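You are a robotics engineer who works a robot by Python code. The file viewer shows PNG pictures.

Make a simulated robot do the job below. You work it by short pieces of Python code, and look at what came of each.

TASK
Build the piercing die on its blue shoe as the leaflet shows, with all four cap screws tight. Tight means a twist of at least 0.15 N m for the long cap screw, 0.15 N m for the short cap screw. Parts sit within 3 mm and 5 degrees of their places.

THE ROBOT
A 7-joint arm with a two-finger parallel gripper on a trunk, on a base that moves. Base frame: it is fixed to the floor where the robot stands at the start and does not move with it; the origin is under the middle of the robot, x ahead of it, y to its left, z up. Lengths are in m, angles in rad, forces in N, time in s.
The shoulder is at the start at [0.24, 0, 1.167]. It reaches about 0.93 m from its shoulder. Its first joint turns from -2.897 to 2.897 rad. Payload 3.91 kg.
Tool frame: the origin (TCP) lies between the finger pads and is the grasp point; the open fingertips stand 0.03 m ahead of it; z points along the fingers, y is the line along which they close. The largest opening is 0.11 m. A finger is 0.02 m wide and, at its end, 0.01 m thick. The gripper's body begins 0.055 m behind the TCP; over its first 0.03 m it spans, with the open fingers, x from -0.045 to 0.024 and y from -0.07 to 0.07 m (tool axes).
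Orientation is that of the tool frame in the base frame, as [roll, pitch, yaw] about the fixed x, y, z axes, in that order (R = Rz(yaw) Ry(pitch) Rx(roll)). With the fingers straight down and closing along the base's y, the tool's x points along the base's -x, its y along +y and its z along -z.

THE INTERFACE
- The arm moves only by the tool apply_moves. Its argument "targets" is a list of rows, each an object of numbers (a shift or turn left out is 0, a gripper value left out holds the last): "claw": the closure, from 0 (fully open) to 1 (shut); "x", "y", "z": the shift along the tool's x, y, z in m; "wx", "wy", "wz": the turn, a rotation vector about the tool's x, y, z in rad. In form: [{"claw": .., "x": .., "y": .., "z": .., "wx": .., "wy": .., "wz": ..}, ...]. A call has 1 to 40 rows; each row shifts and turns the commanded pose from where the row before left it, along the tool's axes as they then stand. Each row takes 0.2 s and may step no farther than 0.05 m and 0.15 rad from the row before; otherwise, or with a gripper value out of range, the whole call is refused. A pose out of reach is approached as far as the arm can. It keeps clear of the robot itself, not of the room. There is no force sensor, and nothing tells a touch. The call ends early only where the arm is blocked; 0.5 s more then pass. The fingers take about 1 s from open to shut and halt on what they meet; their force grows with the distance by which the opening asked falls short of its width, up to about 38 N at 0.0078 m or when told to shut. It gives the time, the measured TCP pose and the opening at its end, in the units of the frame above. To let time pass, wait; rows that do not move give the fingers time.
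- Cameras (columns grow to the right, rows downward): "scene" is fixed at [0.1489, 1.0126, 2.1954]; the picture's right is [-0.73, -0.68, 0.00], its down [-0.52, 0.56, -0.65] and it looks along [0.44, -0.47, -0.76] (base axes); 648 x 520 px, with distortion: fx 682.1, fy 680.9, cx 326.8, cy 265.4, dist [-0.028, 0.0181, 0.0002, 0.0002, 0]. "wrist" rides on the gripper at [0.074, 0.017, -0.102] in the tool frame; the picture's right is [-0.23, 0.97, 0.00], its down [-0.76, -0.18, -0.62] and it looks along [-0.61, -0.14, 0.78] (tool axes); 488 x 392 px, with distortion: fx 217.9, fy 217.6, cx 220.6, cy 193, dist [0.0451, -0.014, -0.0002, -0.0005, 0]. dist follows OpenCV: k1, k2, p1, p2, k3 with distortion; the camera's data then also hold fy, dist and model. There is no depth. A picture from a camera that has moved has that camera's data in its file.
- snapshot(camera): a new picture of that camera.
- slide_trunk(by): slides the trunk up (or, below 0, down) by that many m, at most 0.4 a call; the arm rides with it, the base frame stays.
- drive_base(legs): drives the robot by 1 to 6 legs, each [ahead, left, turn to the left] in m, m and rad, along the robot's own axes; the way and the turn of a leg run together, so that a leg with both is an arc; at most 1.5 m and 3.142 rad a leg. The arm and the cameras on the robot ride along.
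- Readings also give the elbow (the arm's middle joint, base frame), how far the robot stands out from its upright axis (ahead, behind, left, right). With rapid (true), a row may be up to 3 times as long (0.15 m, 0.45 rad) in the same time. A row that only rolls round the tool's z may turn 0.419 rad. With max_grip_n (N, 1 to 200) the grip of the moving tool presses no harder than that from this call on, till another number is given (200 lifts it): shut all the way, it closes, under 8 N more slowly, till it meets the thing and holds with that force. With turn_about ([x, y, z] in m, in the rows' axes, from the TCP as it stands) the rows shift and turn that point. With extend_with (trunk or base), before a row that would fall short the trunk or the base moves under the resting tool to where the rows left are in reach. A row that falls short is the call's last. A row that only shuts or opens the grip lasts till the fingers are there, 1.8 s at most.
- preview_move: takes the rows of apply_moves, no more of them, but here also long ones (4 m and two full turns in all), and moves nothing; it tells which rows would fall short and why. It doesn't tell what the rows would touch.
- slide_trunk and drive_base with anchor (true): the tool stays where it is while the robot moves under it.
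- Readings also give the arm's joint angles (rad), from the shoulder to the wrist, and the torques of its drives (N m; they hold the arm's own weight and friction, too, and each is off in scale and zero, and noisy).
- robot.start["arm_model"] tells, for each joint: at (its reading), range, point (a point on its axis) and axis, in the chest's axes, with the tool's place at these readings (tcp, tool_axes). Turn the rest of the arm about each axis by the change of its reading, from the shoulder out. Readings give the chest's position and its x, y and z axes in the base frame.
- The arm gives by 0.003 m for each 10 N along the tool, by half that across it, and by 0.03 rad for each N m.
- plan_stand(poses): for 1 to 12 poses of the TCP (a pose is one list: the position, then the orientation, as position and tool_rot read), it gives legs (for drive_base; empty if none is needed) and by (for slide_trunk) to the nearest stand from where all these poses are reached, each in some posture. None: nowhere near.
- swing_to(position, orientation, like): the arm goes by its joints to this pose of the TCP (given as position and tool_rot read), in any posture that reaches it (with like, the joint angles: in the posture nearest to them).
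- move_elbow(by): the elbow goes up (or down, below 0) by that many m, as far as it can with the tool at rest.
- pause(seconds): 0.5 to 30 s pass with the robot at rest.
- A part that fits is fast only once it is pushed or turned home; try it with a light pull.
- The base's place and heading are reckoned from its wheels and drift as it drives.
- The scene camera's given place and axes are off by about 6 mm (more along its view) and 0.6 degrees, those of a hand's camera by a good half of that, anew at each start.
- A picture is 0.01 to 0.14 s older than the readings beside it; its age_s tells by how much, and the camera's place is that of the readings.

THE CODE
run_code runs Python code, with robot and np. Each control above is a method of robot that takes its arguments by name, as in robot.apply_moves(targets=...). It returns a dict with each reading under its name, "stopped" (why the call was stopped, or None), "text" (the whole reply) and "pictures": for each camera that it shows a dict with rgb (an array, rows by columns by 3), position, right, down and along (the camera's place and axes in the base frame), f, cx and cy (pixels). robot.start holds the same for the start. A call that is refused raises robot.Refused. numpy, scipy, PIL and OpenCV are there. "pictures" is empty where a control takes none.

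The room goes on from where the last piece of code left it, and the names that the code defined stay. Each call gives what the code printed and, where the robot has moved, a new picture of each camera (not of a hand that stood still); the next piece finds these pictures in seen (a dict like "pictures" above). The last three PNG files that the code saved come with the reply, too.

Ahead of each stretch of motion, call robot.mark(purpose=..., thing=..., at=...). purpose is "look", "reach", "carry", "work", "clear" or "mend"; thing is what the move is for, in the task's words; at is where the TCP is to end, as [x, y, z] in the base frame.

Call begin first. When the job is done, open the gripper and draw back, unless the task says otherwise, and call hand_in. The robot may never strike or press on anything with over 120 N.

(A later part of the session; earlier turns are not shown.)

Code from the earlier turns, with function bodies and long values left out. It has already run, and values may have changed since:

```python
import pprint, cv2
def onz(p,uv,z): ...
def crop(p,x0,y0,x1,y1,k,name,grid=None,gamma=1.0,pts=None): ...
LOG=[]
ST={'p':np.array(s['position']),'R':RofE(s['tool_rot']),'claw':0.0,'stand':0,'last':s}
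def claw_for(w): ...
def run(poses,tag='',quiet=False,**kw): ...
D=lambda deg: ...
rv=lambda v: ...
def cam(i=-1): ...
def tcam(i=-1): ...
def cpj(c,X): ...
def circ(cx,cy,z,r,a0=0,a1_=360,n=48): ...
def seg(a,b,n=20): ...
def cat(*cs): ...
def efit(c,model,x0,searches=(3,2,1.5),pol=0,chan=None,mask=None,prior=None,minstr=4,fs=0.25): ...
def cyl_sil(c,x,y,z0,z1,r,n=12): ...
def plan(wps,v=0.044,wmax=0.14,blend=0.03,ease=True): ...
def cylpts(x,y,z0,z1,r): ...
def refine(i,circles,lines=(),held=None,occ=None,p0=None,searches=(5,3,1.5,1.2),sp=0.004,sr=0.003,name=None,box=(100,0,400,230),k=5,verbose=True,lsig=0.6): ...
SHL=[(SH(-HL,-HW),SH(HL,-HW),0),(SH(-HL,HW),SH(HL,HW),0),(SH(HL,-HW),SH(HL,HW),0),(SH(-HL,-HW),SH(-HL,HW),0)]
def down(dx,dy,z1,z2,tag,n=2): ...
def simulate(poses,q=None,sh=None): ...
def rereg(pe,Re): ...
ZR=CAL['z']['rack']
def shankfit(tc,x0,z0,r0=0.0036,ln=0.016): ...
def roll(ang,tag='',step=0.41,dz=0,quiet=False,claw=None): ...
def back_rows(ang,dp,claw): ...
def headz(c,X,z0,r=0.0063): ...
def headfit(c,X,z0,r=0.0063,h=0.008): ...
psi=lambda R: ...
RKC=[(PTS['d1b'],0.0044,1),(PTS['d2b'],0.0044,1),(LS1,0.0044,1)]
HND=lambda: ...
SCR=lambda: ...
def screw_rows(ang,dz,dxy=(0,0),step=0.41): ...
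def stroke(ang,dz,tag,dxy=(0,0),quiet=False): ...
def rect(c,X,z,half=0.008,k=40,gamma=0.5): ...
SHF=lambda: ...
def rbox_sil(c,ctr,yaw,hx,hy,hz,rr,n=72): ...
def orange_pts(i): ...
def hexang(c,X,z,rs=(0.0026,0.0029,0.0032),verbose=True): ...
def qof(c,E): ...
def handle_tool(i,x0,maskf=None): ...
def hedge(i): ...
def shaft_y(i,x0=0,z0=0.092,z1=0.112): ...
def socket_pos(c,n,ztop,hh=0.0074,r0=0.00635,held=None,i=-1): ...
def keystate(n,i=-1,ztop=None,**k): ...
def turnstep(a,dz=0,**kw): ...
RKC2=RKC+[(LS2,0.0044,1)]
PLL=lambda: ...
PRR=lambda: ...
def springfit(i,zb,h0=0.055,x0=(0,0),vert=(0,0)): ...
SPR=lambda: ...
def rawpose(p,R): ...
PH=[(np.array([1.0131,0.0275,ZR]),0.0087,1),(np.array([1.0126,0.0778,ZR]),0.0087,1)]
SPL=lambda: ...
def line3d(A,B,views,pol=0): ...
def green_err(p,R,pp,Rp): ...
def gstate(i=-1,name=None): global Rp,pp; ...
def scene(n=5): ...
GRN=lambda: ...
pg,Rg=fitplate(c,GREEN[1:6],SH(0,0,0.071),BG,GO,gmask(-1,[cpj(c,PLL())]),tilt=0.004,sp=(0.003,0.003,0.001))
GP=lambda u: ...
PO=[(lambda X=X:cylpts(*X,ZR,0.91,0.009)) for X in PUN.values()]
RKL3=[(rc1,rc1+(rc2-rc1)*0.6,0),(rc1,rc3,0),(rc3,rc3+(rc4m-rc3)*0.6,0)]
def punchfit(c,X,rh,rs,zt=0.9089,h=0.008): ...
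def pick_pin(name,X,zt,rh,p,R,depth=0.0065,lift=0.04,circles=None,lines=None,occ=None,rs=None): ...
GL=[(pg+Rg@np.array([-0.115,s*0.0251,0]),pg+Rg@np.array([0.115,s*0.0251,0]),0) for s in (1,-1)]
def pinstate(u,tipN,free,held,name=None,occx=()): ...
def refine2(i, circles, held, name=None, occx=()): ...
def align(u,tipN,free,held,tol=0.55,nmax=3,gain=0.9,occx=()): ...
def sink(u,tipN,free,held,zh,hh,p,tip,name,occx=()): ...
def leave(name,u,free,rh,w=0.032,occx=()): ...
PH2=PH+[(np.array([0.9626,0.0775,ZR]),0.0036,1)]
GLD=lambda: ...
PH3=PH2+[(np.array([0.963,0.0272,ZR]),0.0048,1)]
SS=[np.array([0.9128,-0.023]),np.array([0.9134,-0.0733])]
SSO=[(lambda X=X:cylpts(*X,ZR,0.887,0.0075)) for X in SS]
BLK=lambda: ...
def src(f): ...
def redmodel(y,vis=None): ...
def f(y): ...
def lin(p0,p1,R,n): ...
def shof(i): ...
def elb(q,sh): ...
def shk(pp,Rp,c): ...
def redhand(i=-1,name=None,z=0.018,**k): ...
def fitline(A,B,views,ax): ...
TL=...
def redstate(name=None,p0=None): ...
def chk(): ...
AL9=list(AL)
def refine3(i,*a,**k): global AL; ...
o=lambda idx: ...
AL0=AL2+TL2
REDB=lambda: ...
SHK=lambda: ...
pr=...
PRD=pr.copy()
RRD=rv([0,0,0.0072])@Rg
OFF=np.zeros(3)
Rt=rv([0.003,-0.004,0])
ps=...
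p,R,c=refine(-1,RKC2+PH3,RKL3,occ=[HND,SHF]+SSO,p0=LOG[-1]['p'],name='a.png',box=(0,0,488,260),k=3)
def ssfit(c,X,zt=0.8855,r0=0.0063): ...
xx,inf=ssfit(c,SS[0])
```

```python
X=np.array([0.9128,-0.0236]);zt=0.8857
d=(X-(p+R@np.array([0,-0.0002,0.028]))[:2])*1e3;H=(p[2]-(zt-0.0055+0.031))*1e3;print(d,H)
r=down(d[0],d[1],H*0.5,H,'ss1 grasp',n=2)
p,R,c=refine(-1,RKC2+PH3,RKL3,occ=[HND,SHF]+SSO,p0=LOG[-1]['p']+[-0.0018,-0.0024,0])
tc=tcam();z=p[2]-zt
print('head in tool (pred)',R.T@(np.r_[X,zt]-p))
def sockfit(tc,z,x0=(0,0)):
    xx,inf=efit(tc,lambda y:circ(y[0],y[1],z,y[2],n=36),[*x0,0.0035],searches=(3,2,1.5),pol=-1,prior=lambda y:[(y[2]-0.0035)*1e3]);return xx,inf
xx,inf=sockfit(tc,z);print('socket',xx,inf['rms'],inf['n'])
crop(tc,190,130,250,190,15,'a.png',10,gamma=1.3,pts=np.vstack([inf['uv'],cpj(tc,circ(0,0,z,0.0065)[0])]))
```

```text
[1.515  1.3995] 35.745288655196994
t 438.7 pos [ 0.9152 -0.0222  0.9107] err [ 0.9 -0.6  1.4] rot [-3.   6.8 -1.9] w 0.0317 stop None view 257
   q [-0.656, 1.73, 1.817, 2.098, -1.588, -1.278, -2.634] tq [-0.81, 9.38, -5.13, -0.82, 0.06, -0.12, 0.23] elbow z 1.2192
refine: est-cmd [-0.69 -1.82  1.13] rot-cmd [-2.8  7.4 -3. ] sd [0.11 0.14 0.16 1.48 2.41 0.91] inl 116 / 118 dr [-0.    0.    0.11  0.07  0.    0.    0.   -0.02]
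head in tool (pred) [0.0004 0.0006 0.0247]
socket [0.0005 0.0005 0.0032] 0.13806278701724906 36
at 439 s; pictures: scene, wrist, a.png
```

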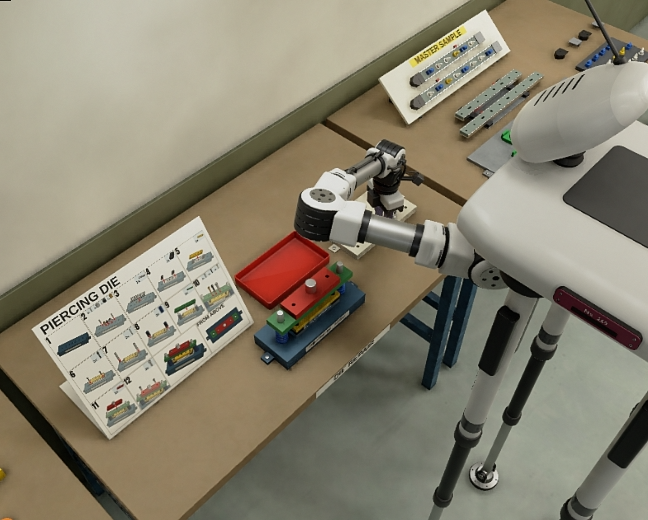

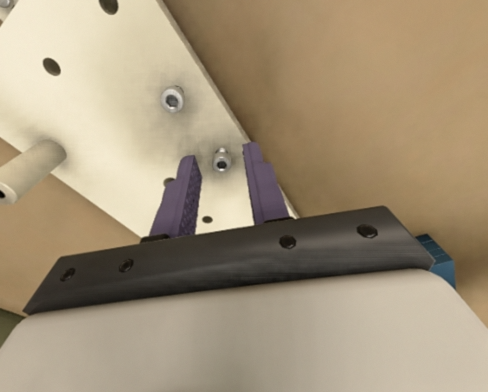

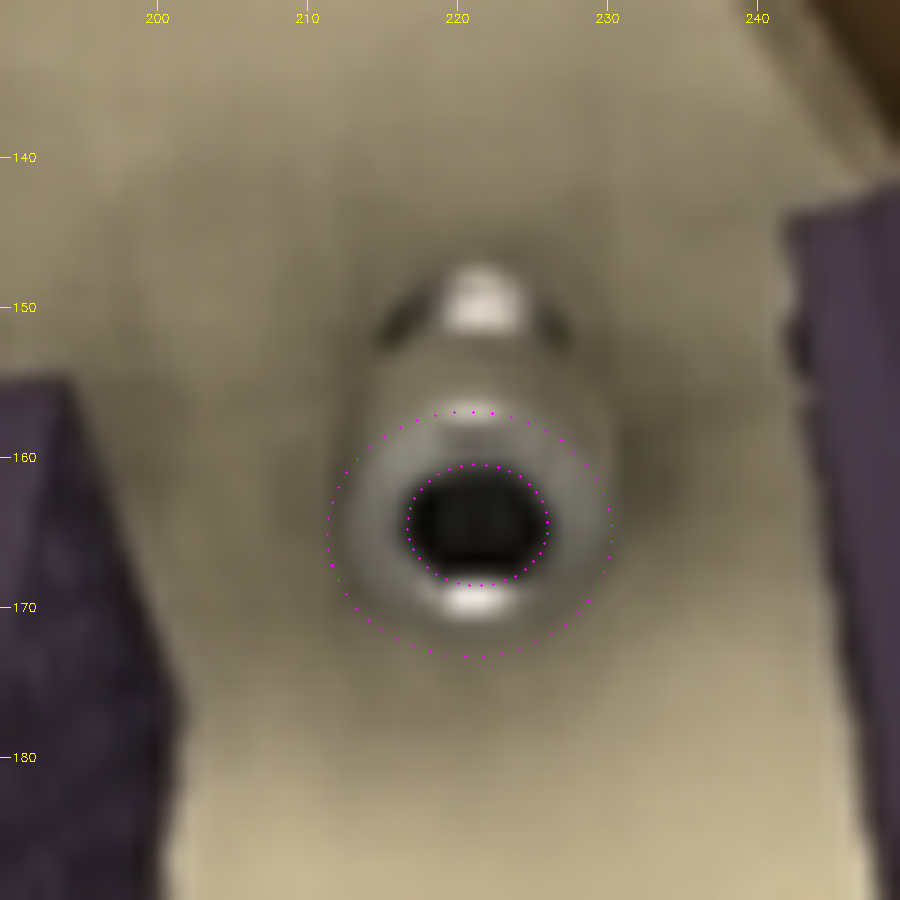

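```python
pp_=ST['p']+ST['R']@np.array([0.0003,0.0006,-0.0003])
r=run([(pp_,ST['R'],1.0),(pp_,ST['R'],None)],'ss1 closed')
assert 0.010<r['gripper_width']<0.0135
p,R,c=refine(-1,RKC2+PH3,RKL3,occ=[HND,SHF]+SSO,p0=LOG[-1]['p']+[-0.0016,-0.0012,0]);tc=tcam();zh=p[2]-zt
xx,inf=sockfit(tc,zh);print('socket',xx,zh,inf['rms'],inf['n'])
robot.mark(purpose="carry",thing="short cap screw",at=[0.841,0.271,1.01])
RH=lambda u:PRD+RRD@np.array([-u,0,0.0003])
print(RH(-0.05615),RH(0.05615))
Rt=rv([0.005,-0.007,0]);p0=ST['p'].copy()
ps=[(p0+[0,0,0.006],ST['R'],None),(p0+[0,0,0.022],ST['R'],None)]
sv=dict(ST);ST['p']=ps[-1][0].copy()
ps+=plan([(p0+[0,0,0.05],None,None),(np.array([0.885,0.15,1.045]),Rt@D(280),None),(np.array([0.8412,0.268,1.05]),Rt@D(300),None),(np.array([0.8412,0.2711,1.036]),Rt@D(301),None)],blend=0.02)
ST['p']=sv['p'];simulate(ps)
r=run(ps,'ss1 hover R')
```

```text
t 439.9 pos [ 0.9139 -0.0201  0.9121] err [0.3 1.6 2.5] rot [-3.   6.8 -1.9] w 0.0118 stop None view 258
   q [-0.656, 1.731, 1.815, 2.1, -1.59, -1.279, -2.637] tq [-0.53, 8.98, -5.11, -1.1, 0.11, -0.12, 0.23] elbow z 1.2177
refine: est-cmd [-0.66 -2.12  1.98] rot-cmd [-4.1  7.1 -1.7] sd [0.15 0.14 0.44 2.25 2.82 1.04] inl 107 / 107 dr [-0.    0.    0.07  0.07  0.    0.    0.    0.  ]
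socket [-0.      0.0002  0.0032] 0.025829531309211173 0.18978235624167641 35
[0.8412 0.2711 0.972 ] [0.8389 0.3833 0.9721]
sim q [-1.63  1.9   1.49  2.31 -1.86 -1.4  -2.78] elbow [0.539 0.465 1.29 ] min clear [0.267 0.233 0.275 0.261 0.191 0.255] err 0.0
t 443.0 pos [0.8417 0.2701 1.0365] err [ 0.5 -1.   0.5] rot [-6.1  6.8 -2. ] w 0.0118 stop None view 259
   q [-1.627, 1.915, 1.492, 2.304, -1.878, -1.398, -2.772] tq [-0.21, 7.75, -4.84, -3.49, 0.1, -0.2, 0.2] elbow z 1.2931
at 443 s; pictures: scene, wrist
```

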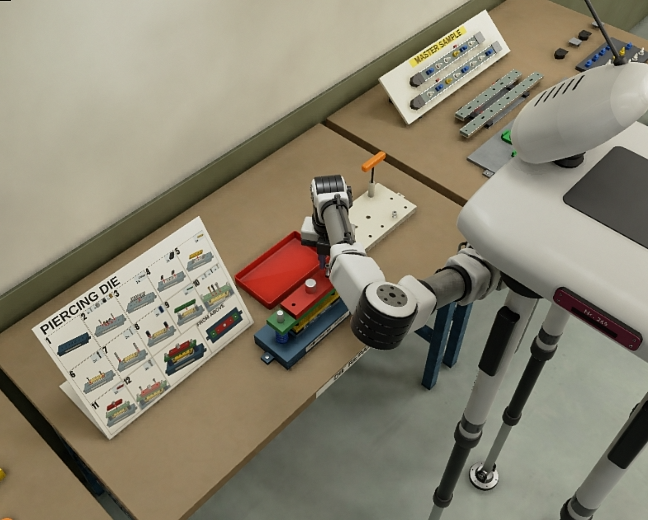

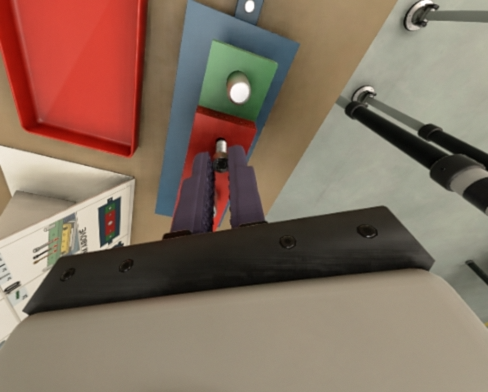

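```python
HS=[cylpts(0,0,0.025,0.034,0.007),cylpts(0,0,0.033,0.058,0.0045)]
def RLN():
    W=lambda u,v:PRD+RRD@np.array([u,v,0.0003])
    return [(W(-0.072,0.0251),W(0.072,0.0251),0),(W(-0.072,-0.0251),W(0.072,-0.0251),0),(W(0.0741,-0.023),W(0.0741,0.023),0),(W(-0.0741,-0.023),W(-0.0741,0.023),0)]
GE=[(pg+Rg@np.array([s_*0.1185,-0.023,0]),pg+Rg@np.array([s_*0.1185,0.023,0]),0) for s_ in (1,-1)]
def maskl(c0,lines,P):
    gm=cv2.convexHull(cpj(c0,P).clip(-2000,2000).astype(np.float32));out=[]
    for (A,B,pl) in lines:
        X=seg(A,B,60)[0];uv=cpj(c0,X);ins=np.array([cv2.pointPolygonTest(gm,(float(a),float(b)),True)>-4 for a,b in uv]);idx=np.where(~ins)[0]
        if len(idx)<8: continue
        for run_ in np.split(idx,np.where(np.diff(idx)>1)[0]+1):
            if len(run_)>=8: out.append((X[run_[0]],X[run_[-1]],pl))
    return out
def refine4(i=-1,held=None,name=None,circles=(),occx=(),red=True,box=(0,0,488,260),k=3,p0=None):
    c0=cam(i);ps_=psi(LOG[i]['R']);far=(AL0 if 225<ps_<345 else (AL9+TL if 45<ps_<135 else AL0[1:3]))
    lines=maskl(c0,maskl(c0,SHL+far,GRN())+GL+GE,REDB())+(RLN() if red else [])
    return refine(i,list(circles),lines,held=held,occ=[PLL,PRR,SHK]+list(occx),name=name,box=box,k=k,lsig=0.6,searches=(4,2,1.2),p0=LOG[i]['p']+OFF if p0 is None else p0)
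p,R,c=refine4(-1,HS,'a.png');tc=tcam()
xx,inf=shankfit(tc,0,0.057,0.0038,0.014);print(xx,inf['rms'],inf['n'])
crop(tc,200,125,245,175,18,'b.png',5,gamma=0.7,pts=np.vstack([inf['uv'],cpj(c,circ(*RH(-0.05615),0.0043)[0])]))
print(p,RH(-0.05615))
```

```text
refine: est-cmd [-0.19 -0.99  0.51] rot-cmd [-10.1   6.   -1.1] sd [0.14 0.14 0.2  1.1  0.9  0.89] inl 649 / 720 dr []
[-0.0001  0.0583  0.0038  0.0032] 0.14426800481830038 37
[0.841  0.2701 1.0365] [0.8412 0.2711 0.972 ]
at 443 s; pictures: a.png, b.png
```

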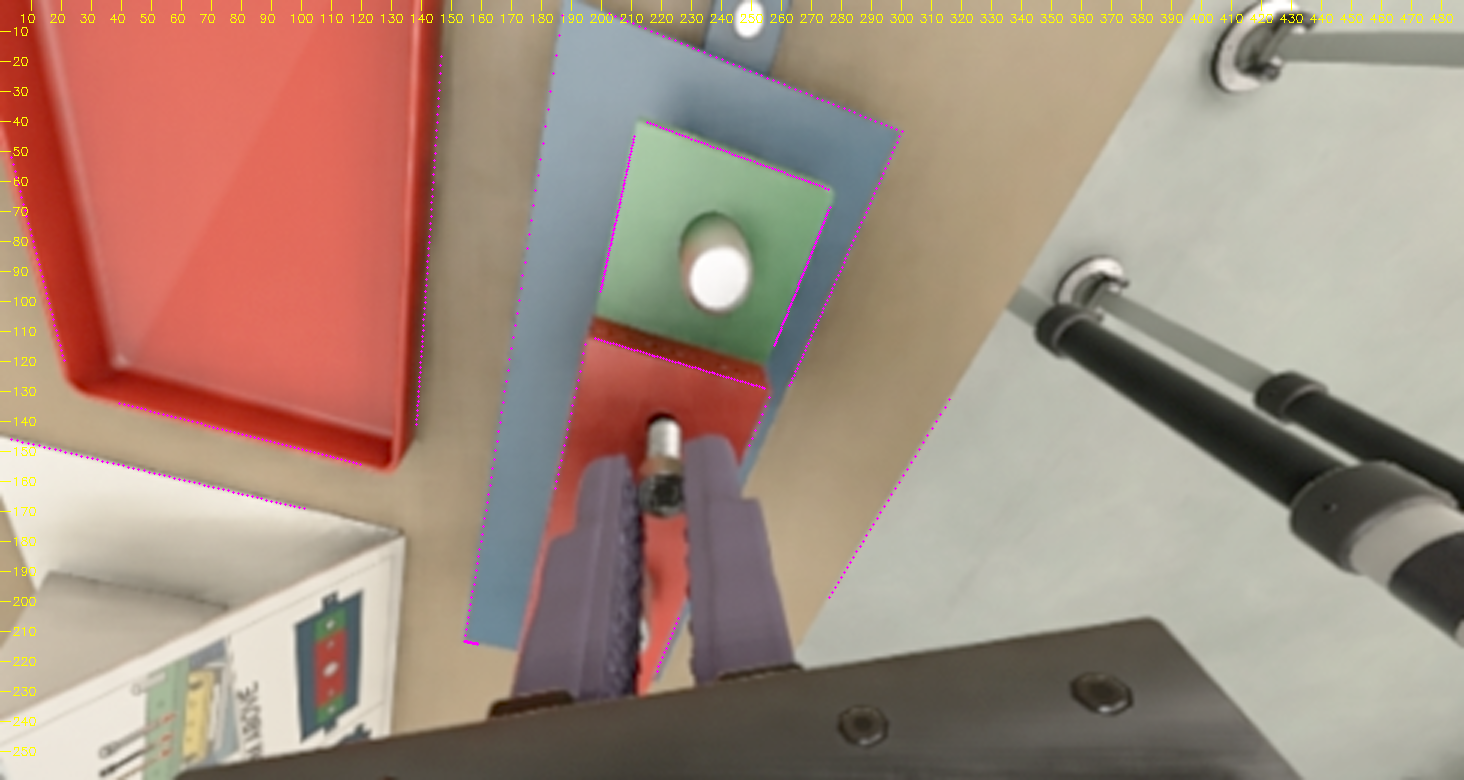

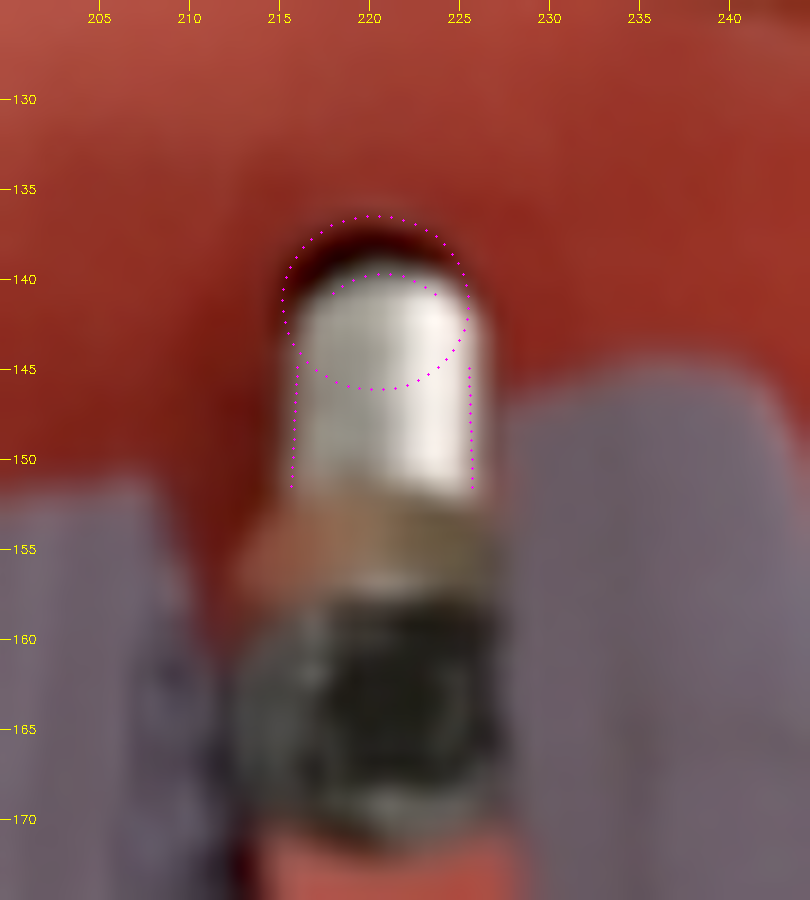

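```python
tipS=np.array([0,-0.0001,0.0583])
def sstate(u,name=None,held=None):
    p,R,c=refine4(-1,HS if held is None else held,name);tip=p+R@tipS
    print('tip',tip,'red hole-tip',((RH(u)-tip)*1e3).round(2),'green hole-tip',((GP(u)-tip)*1e3).round(2),'tilt',(R[:2,2]*1e3).round(1));return p,R,c,tip
p,R,c,tip=sstate(-0.05615);d=(RH(-0.05615)-tip)*1e3;e0=(p-ST['p'])[2]
r=down(d[0]*0.8,d[1]*0.85,3,-d[2]+5,'ss1 in1',n=2)
p,R,c,tip=sstate(-0.05615);print('rise',((p-ST['p'])[2]-e0)*1e3)
crop(c,195,125,250,180,16,'b.png',5,gamma=0.7,pts=cpj(c,circ(*RH(-0.05615),0.0043)[0]))
```

```text
refine: est-cmd [-0.19 -0.99  0.51] rot-cmd [-10.1   6.   -1.1] sd [0.14 0.14 0.2  1.1  0.9  0.89] inl 649 / 720 dr []
tip [0.8412 0.2699 0.9782] red hole-tip [ 0.06  1.2  -6.18] green hole-tip [ -0.23   0.73 -23.85] tilt [ 1.  -5.1]
t 443.9 pos [0.8397 0.2727 1.0265] err [-1.6  0.6  1.7] rot [-6.4  5.5 -3. ] w 0.0118 stop None view 260
   q [-1.628, 1.901, 1.518, 2.307, -1.852, -1.386, -2.77] tq [-1.19, 7.69, -4.61, -2.51, 0.32, -0.27, 0.27] elbow z 1.2869
refine: est-cmd [-0.17 -0.03  1.77] rot-cmd [-10.4   6.5  -2.3] sd [0.13 0.13 0.2  1.08 0.9  0.89] inl 608 / 687 dr []
tip [0.8412 0.2718 0.9683] red hole-tip [ 0.02 -0.76  3.75] green hole-tip [ -0.27  -1.23 -13.92] tilt [ 0.5 -5.5]
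rise 1.2539419258730256
at 444 s; pictures: scene, wrist, b.png
```

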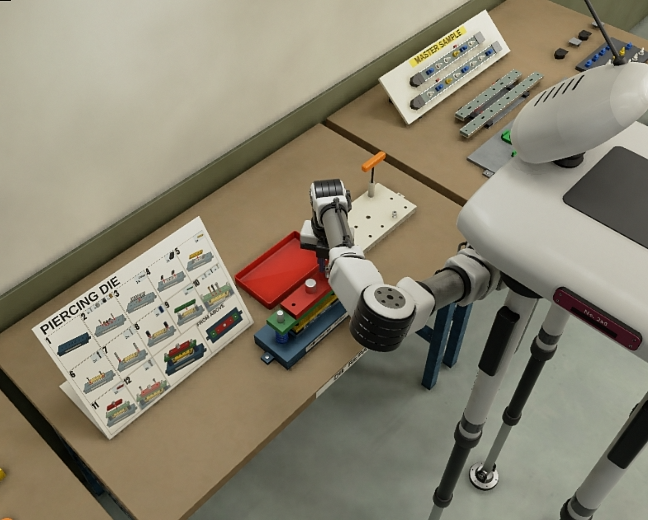

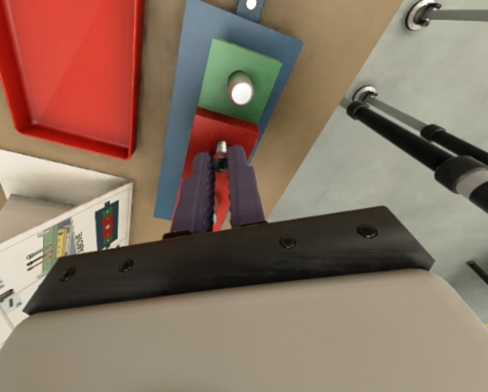

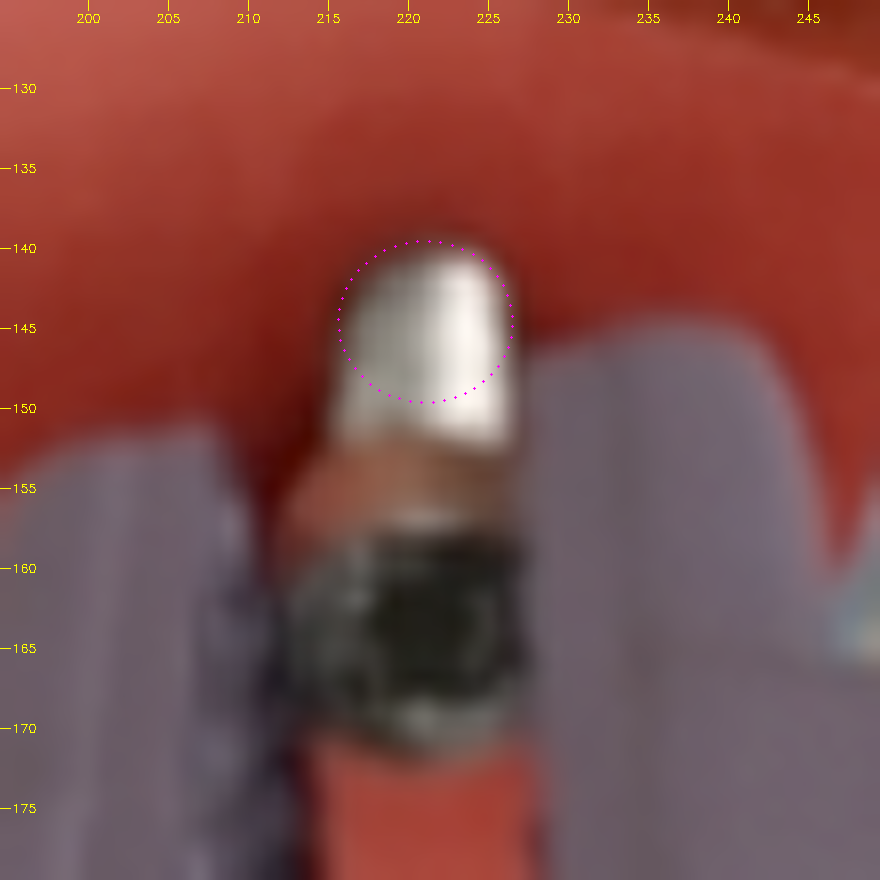

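```python
d=(GP(-0.05615)-tip)*1e3;e0=(p-ST['p'])[2]
r=down(d[0]*0.7,d[1]*0.7,6,-d[2]+3.2,'ss1 in2',n=3)
p,R,c,tip=sstate(-0.05615);print('rise',((p-ST['p'])[2]-e0)*1e3,'head top above red',(p[2]-zh-0.972)*1e3)
xx,inf=sockfit(tcam(),zh);print('socket',xx,zh,inf['rms'],inf['n'])
crop(c,195,125,250,180,16,'b.png',5,gamma=0.7,pts=cpj(c,circ(*RH(-0.05615),0.0043)[0]))
```

```text
t 445.0 pos [0.8402 0.2716 1.013 ] err [-0.9  0.3  5.3] rot [-6.2  3.3 -9. ] w 0.0105 stop None view 261
   q [-1.618, 1.883, 1.557, 2.316, -1.812, -1.368, -2.779] tq [0.2, 6.17, -2.42, -2.24, 0.09, -0.15, 0.12] elbow z 1.2793
refine: est-cmd [-0.72  0.37  4.64] rot-cmd [-9.   4.6 -7.6] sd [0.11 0.12 0.18 1.01 0.89 0.9 ] inl 586 / 662 dr []
tip [0.8406 0.2714 0.954 ] red hole-tip [ 0.65 -0.38 17.99] green hole-tip [ 0.36 -0.85  0.33] tilt [ 2.4 -4. ]
rise 2.8688971410197883 head top above red 14.507367790872916
socket [0.0012 0.0005 0.0035] 0.025829531309211173 0.24128596788830042 24
at 445 s; pictures: scene, wrist, b.png
```

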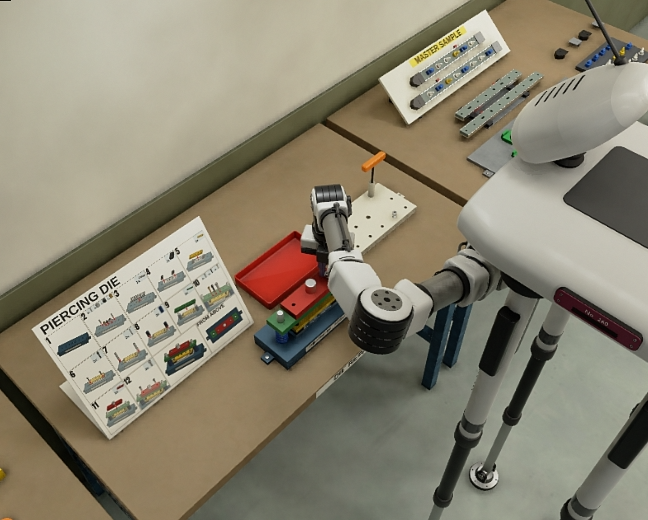

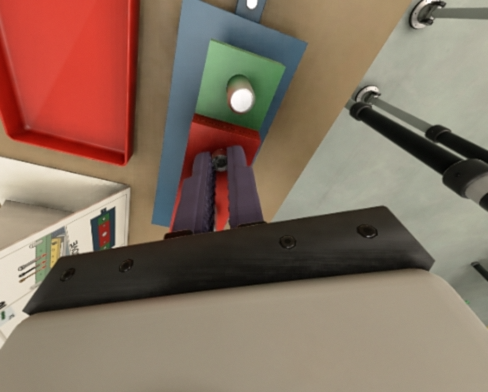

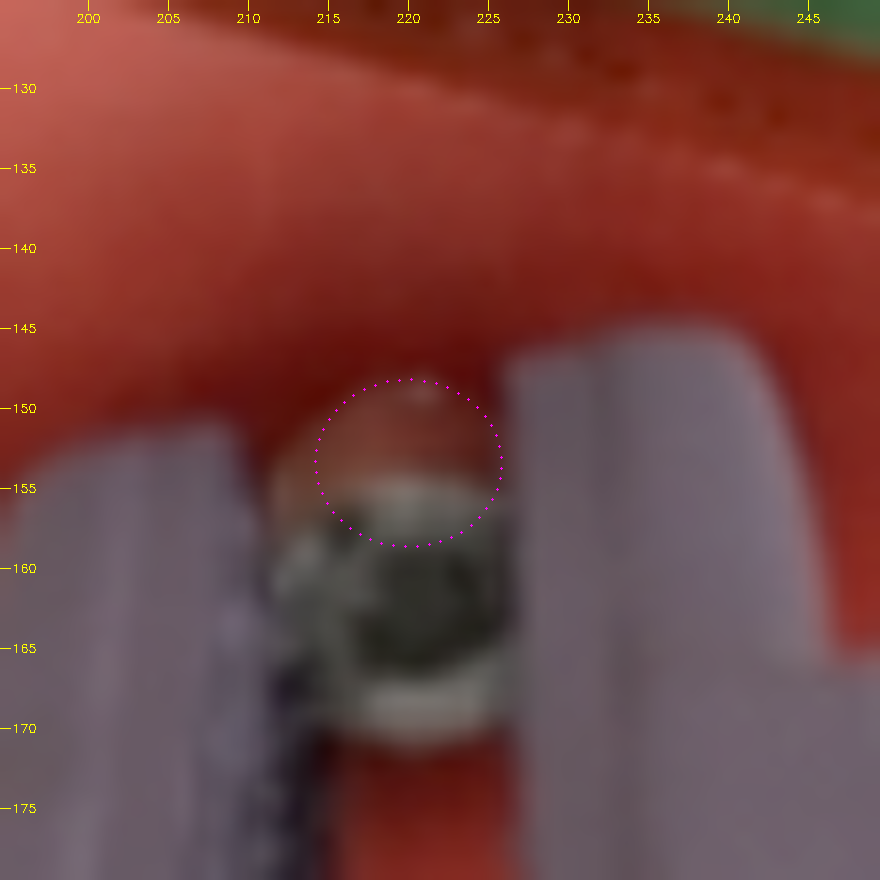

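```python
robot.mark(purpose="work",thing="short cap screw",at=[0.841,0.271,1.01])
r=run(screw_rows(5.62,0.0002,(0.0003,-0.0008)),'ss1 stroke1')
p,R,c,tip=sstate(-0.05615);print('rise',((p-ST['p'])[2]-e0)*1e3,'head top above red',(p[2]-zh-0.972)*1e3)
xx,inf=sockfit(tcam(),zh);print('socket',xx,zh,inf['rms'],inf['n'])
crop(c,195,125,250,180,16,'b.png',5,gamma=0.7,pts=cpj(c,circ(*RH(-0.05615),0.0043)[0]))
```

```text
t 448.5 pos [0.8398 0.2717 1.0115] err [-1.6  1.2  4. ] rot [-5.6  7.2  1.8] w 0.0105 stop None view 262
   q [-1.585, 1.552, 1.414, 2.316, -1.663, -1.7, 2.775] tq [1.2, 7.16, -4.17, -1.73, 0.59, 0.22, 0.21] elbow z 1.1661
refine: est-cmd [-1.09  0.28  3.55] rot-cmd [-7.6  3.9 10.9] sd [0.14 0.12 0.19 1.03 1.26 0.94] inl 450 / 546 dr []
tip [0.8405 0.2707 0.9528] red hole-tip [ 0.73  0.38 19.28] green hole-tip [ 0.43 -0.1   1.62] tilt [ 3.1 -2.5]
rise 1.7826266209584052 head top above red 13.221097270811555
socket [ 0.001  -0.      0.0035] 0.025829531309211173 0.11508691893399582 36
at 448 s; pictures: scene, wrist, b.png
```

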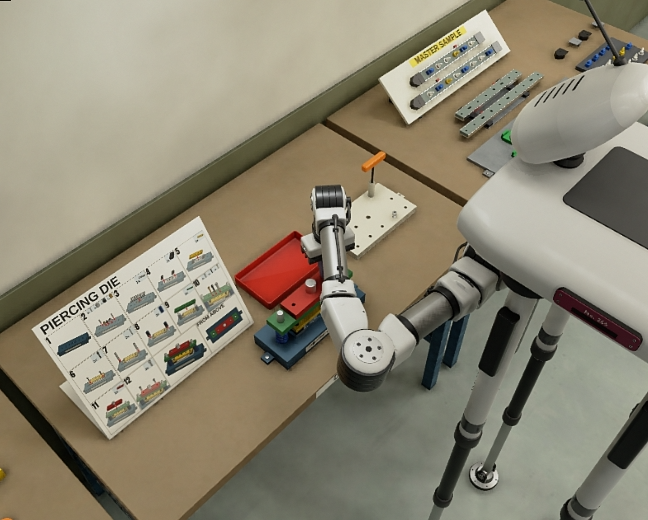

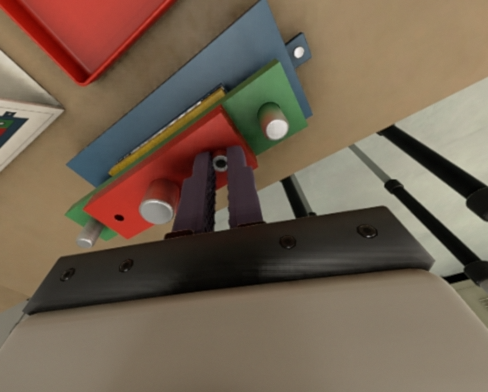

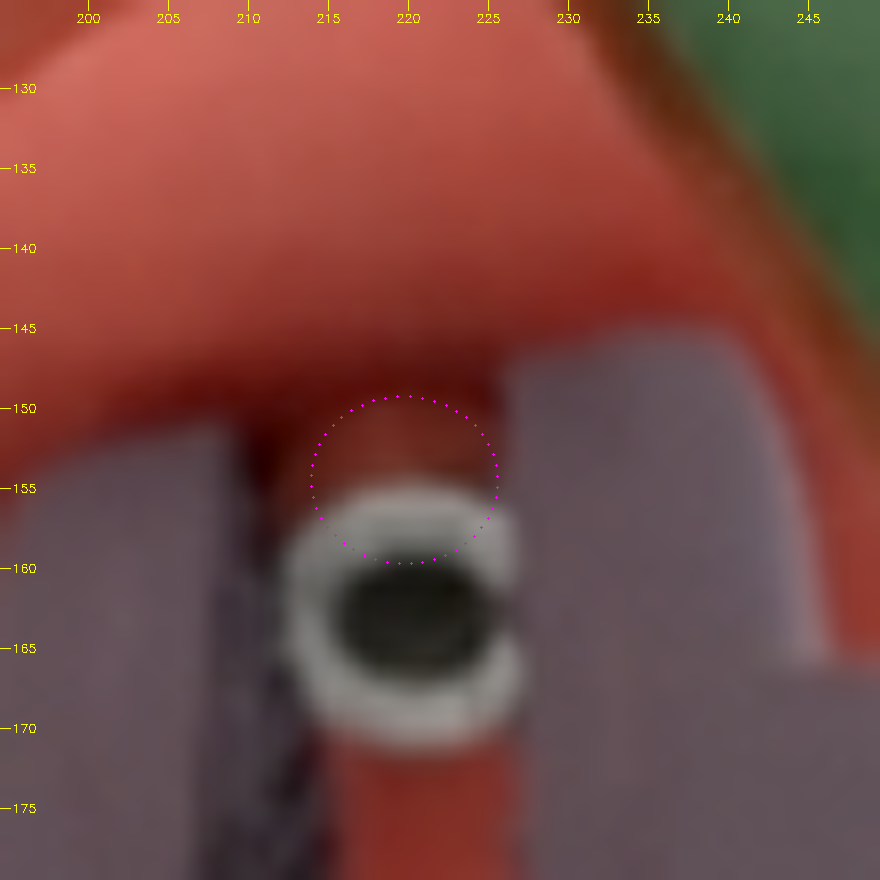

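```python
r=run(back_rows(5.62,[0.0003,-0.0002,0.0012],claw_for(0.021)),'ss1 back1')
def headnow(u,name='b.png',z0=0.983):
    p,R,c=refine4(-1,None,None,occx=[lambda:cylpts(*GP(u)[:2],0.972,0.988,0.0075)])
    X=GP(u)
    xx,inf=efit(c,lambda y:circ(X[0]+y[0],X[1]+y[1],y[2],y[3],n=36),[0,0,z0,0.0035],searches=(3,2,1.5),pol=-1,prior=lambda y:[y[0]/0.0002,y[1]/0.0002,(y[3]-0.0034)*1e3])
    print('socket: dx,dy,top above red,r',((xx-[0,0,0.972,0])*1e3).round(2),'rms %.2f'%inf['rms'],inf['n'],'| head in tool',(R.T@(np.r_[X[:2],xx[2]]-p)*1e3).round(2))
    uv=cpj(c,[np.r_[X[:2],xx[2]]])[0].round().astype(int)
    if name: crop(c,uv[0]-28,uv[1]-32,uv[0]+28,uv[1]+22,16,name,5,gamma=0.7,pts=np.vstack([inf['uv'],cpj(c,circ(X[0],X[1],xx[2]-0.008,0.00635)[0])]))
    return p,R,c,xx[2]
p,R,c,ht=headnow(-0.05615)
```

```text
t 452.6 pos [0.8427 0.2713 1.0085] err [ 1.   1.1 -0.2] rot [-2.3  4.4  5. ] w 0.0215 stop None view 263
   q [-1.609, 1.892, 1.571, 2.318, -1.806, -1.354, -2.798] tq [-0.7, 7.39, -4.89, -2.87, 0.01, -0.12, 0.21] elbow z 1.2811
refine: est-cmd [-0.28 -0.99  0.35] rot-cmd [-3.9  7.2  1.7] sd [0.12 0.12 0.2  1.14 0.97 1.03] inl 534 / 599 dr []
socket: dx,dy,top above red,r [-0.02 -0.01 11.07  5.87] rms 0.10 16 | head in tool [-1.34 -0.28 25.98]
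at 453 s; pictures: scene, wrist, b.png
```

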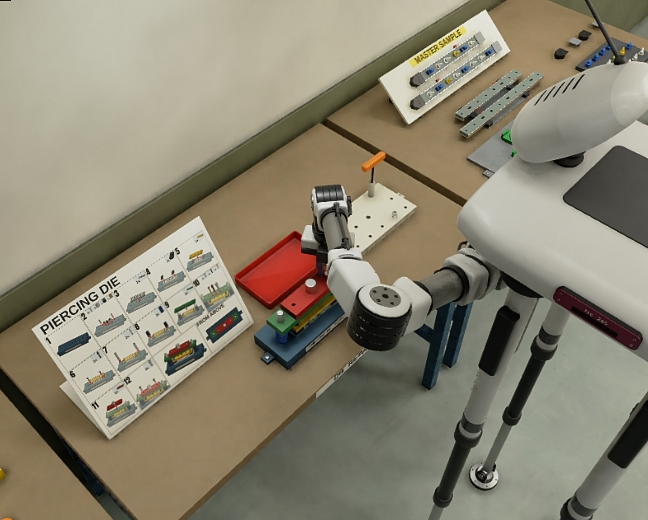

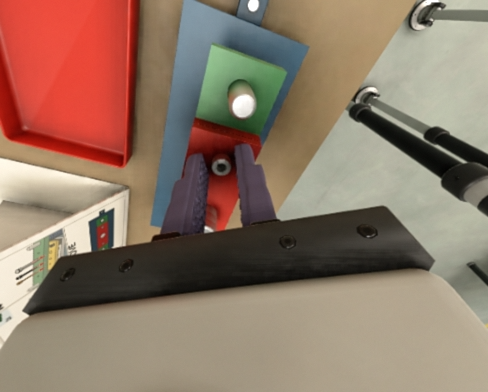

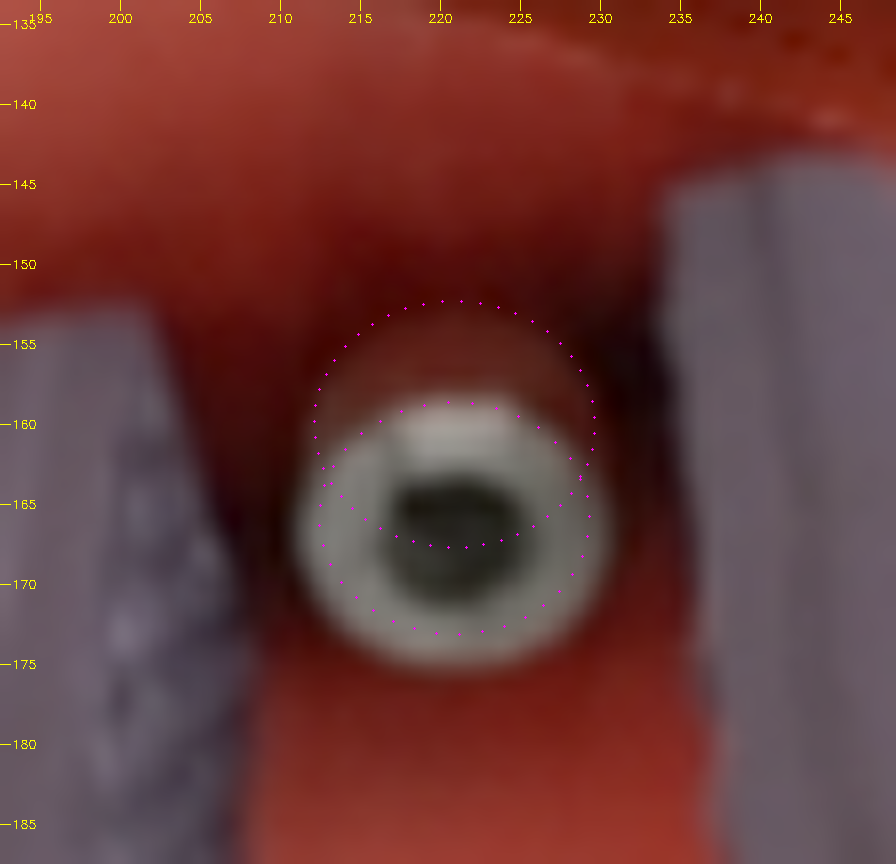

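```python
def headnow(u,name='b.png',z0=0.983,i=-1):
    p,R,c=refine4(i,None,None,occx=[lambda:cylpts(*GP(u)[:2],0.972,0.988,0.0075)])
    X=GP(u)
    xx,inf=efit(c,lambda y:circ(X[0]+y[0],X[1]+y[1],y[2],y[3],n=36),[0,0,z0,0.0034],searches=(2.5,2,1.5),pol=1,prior=lambda y:[y[0]/0.0002,y[1]/0.0002,(y[3]-0.0034)*1e3])
    print('socket: dx,dy,top above red,r',((xx-[0,0,0.972,0])*1e3).round(2),'rms %.2f'%inf['rms'],inf['n'],'| head in tool',(R.T@(np.r_[X[:2],xx[2]]-p)*1e3).round(2))
    uv=cpj(c,[np.r_[X[:2],xx[2]]])[0].round().astype(int)
    if name: crop(c,uv[0]-28,uv[1]-32,uv[0]+28,uv[1]+22,16,name,5,gamma=0.7,pts=np.vstack([inf['uv'],cpj(c,circ(X[0],X[1],xx[2]-0.008,0.00635)[0])]))
    return p,R,c,xx[2]
p,R,c,ht=headnow(-0.05615)
print(hexang(c,GP(-0.05615),ht-0.0002))
```

```text
refine: est-cmd [-0.28 -0.99  0.35] rot-cmd [-3.9  7.2  1.7] sd [0.12 0.12 0.2  1.14 0.97 1.03] inl 534 / 599 dr []
socket: dx,dy,top above red,r [-0.04 -0.01 12.76  3.4 ] rms 0.17 36 | head in tool [-1.34 -0.28 24.29]
[(np.float64(39.8), [np.float64(3.0), np.float64(2.0), np.float64(2.3)]), (np.float64(37.6), [np.float64(2.9), np.float64(2.0), np.float64(2.6)]), (np.float64(34.5), [np.float64(2.9), np.float64(1.6), np.float64(2.5)])]
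at 453 s; pictures: b.png
```

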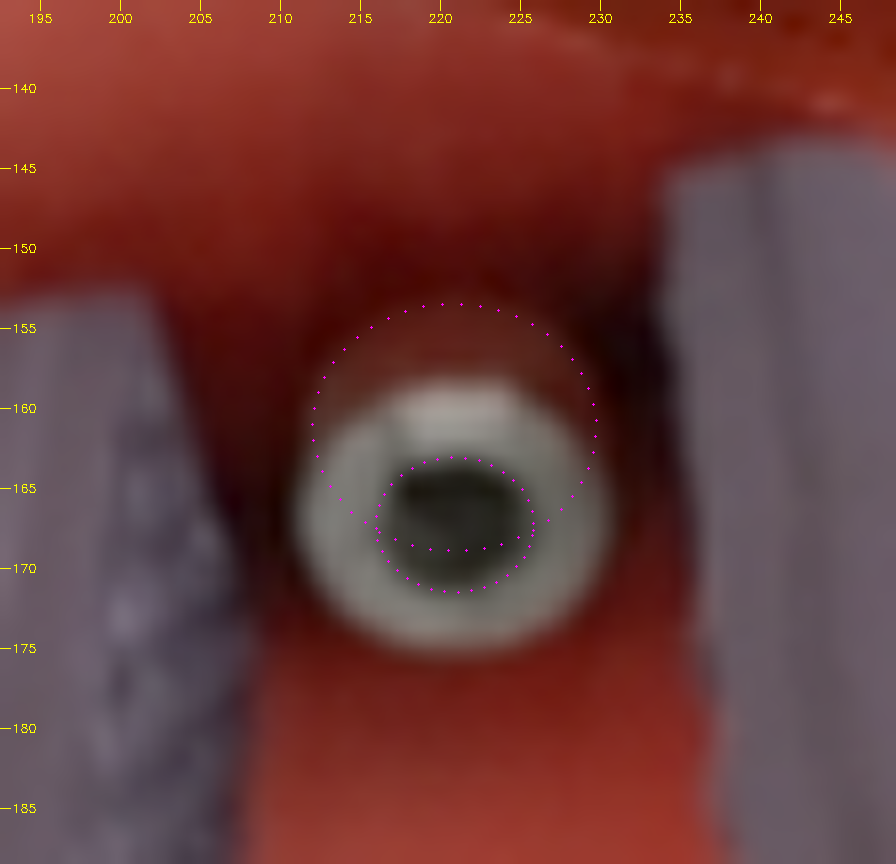

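```python
def fstroke(u,p,ht,tag,depth=0.006,push=0.0011):
    d=np.r_[(GP(u)-(p+R@np.array([0,0,0.027])))[:2]*0.7,0];d[:2]=np.clip(d[:2],-0.0012,0.0012)
    dz=max(ht-depth+0.031,0.972+0.031+0.0025)-p[2];d[2]=dz if abs(dz)>0.0007 else 0
    p0,R0=ST['p']+d,ST['R'].copy();sv=ST['p'].copy();ST['p']=p0;rows=screw_rows(5.62,push);ST['p']=sv
    r=run([(p0,R0,1.0)]+rows,tag)
    return r
r=fstroke(-0.05615,p,ht,'ss1 stroke2')
p,R,c,h2=headnow(-0.05615,None,z0=ht-0.001)
r=run(back_rows(5.62,[0,0,0.0002],claw_for(0.021)),'ss1 back2')
p,R,c,ht=headnow(-0.05615,z0=ht-0.001)
```

```text
t 456.2 pos [0.8426 0.2724 1.0094] err [1.2 1.3 1.1] rot [-7.4  7.9 -3.2] w 0.0119 stop None view 264
   q [-1.585, 1.543, 1.422, 2.316, -1.653, -1.7, 2.78] tq [-1.13, 8.29, -5.32, -2.29, 1.12, -0.3, 0.29] elbow z 1.166
refine: est-cmd [-0.39 -0.67  0.41] rot-cmd [-8.1  4.3 15.2] sd [0.14 0.12 0.2  1.04 1.33 0.99] inl 407 / 527 dr []
socket: dx,dy,top above red,r [ 0.    0.   11.48  3.52] rms 0.08 33 | head in tool [-0.15 -0.13 25.24]
t 460.4 pos [0.8415 0.2718 1.0111] err [0.2 0.6 2.6] rot [-0.8  7.7  5. ] w 0.0207 stop None view 265
   q [-1.611, 1.888, 1.567, 2.318, -1.806, -1.363, -2.798] tq [-0.76, 7.66, -4.47, -2.43, 0.25, -0.19, 0.28] elbow z 1.2824
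refine: est-cmd [-0.28 -0.16  1.68] rot-cmd [-7.3  6.6  0.3] sd [0.12 0.13 0.2  1.16 0.97 1.03] inl 531 / 607 dr []
socket: dx,dy,top above red,r [-0.18 -0.   11.03  3.3 ] rms 0.26 34 | head in tool [ 0.22  0.3  27.16]
at 460 s; pictures: scene, wrist, b.png
```

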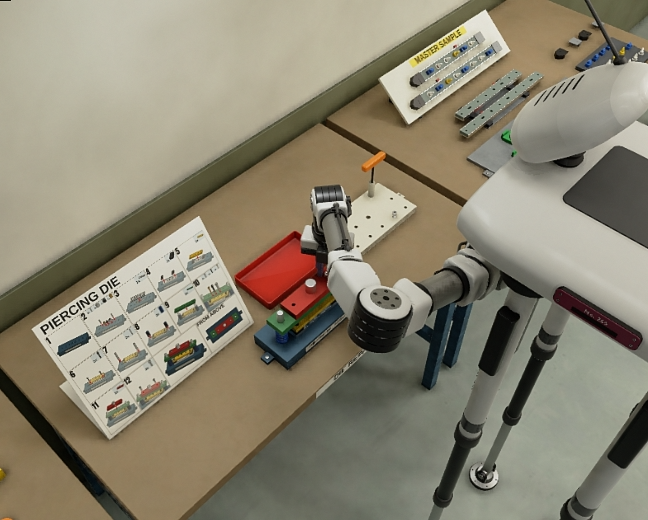

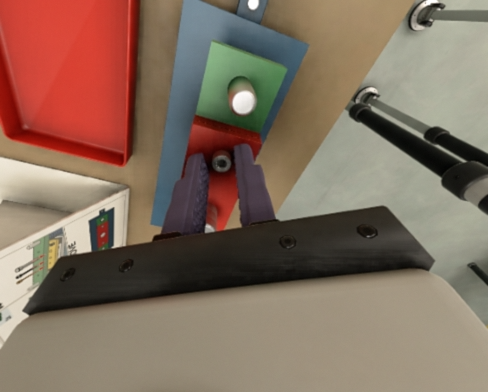

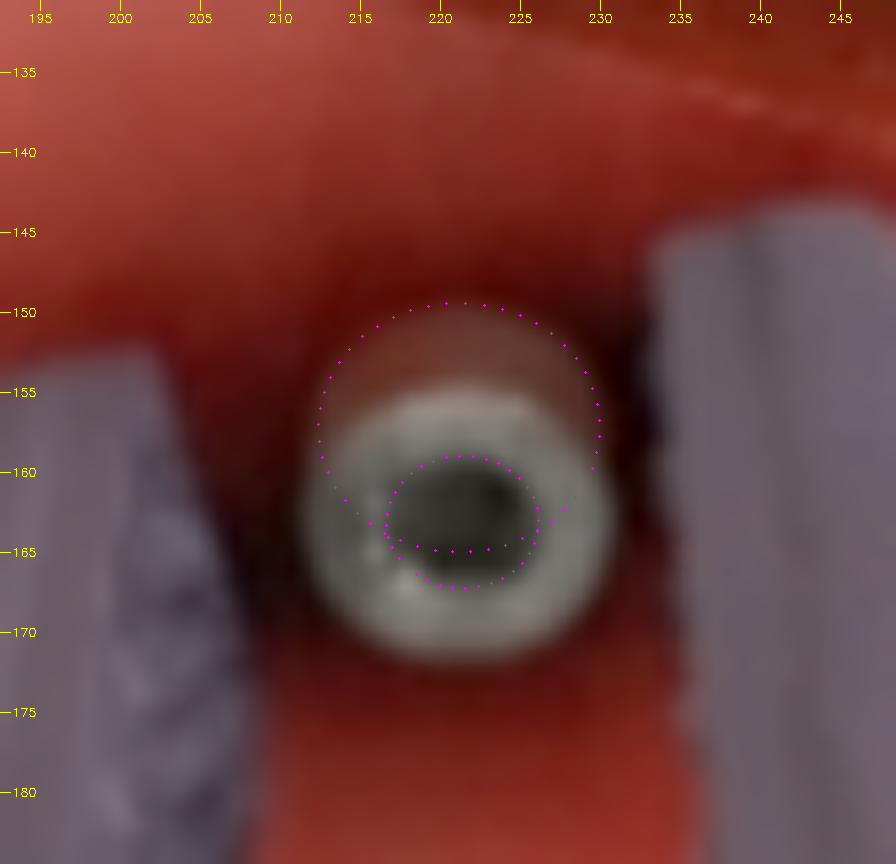

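```python
r=fstroke(-0.05615,p,ht,'ss1 stroke3')
p,R,c,h2=headnow(-0.05615,None,z0=ht-0.001)
r=run(back_rows(5.62,[0,0,0.0002],claw_for(0.021)),'ss1 back3')
p,R,c,ht=headnow(-0.05615,None,z0=ht-0.001)
r=fstroke(-0.05615,p,ht,'ss1 stroke4')
p,R,c,h2=headnow(-0.05615,z0=ht-0.001)
```

```text
t 463.9 pos [0.8412 0.273  1.0071] err [-0.1  2.1  1.8] rot [-7.4  7.9  1.8] w 0.0118 stop None view 266
   q [-1.587, 1.555, 1.426, 2.316, -1.658, -1.688, 2.775] tq [-0.01, 7.54, -4.62, -2.34, 0.65, 0.01, 0.28] elbow z 1.1667
refine: est-cmd [-0.35 -0.42  2.28] rot-cmd [-6.6  4.4 21.1] sd [0.14 0.11 0.19 1.03 1.36 1.  ] inl 408 / 519 dr []
socket: dx,dy,top above red,r [ 0.02  0.03 10.32  3.55] rms 0.19 36 | head in tool [-0.08 -0.11 25.22]
t 468.0 pos [0.8421 0.2717 1.0067] err [0.9 0.8 1.2] rot [-1.9  9.6  3. ] w 0.0209 stop None view 267
   q [-1.606, 1.88, 1.571, 2.318, -1.799, -1.367, -2.8] tq [-0.25, 7.32, -4.66, -3.07, 0.11, -0.18, 0.26] elbow z 1.2798
refine: est-cmd [ 0.48 -1.07  0.64] rot-cmd [-4.7  8.6 -2. ] sd [0.12 0.12 0.2  1.13 0.95 1.03] inl 528 / 593 dr []
socket: dx,dy,top above red,r [-0.08 -0.01 10.01  3.23] rms 0.25 33 | head in tool [-1.02  0.27 24.08]
t 471.7 pos [0.8411 0.2717 1.0069] err [0.4 0.3 1.6] rot [-9.8  4.6 -2.2] w 0.0114 stop None view 268
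   q [-1.592, 1.545, 1.431, 2.32, -1.649, -1.686, 2.782] tq [-2.49, 8.07, -4.8, -1.24, 0.58, -0.57, 0.26] elbow z 1.1668
refine: est-cmd [-0.24 -0.78  0.86] rot-cmd [-11.5   2.1   0.9] sd [0.14 0.11 0.2  1.02 1.24 0.93] inl 405 / 513 dr []
socket: dx,dy,top above red,r [0.02 0.03 9.32 3.57] rms 0.09 36 | head in tool [ 0.27 -0.21 24.82]
at 472 s; pictures: scene, wrist, b.png
```

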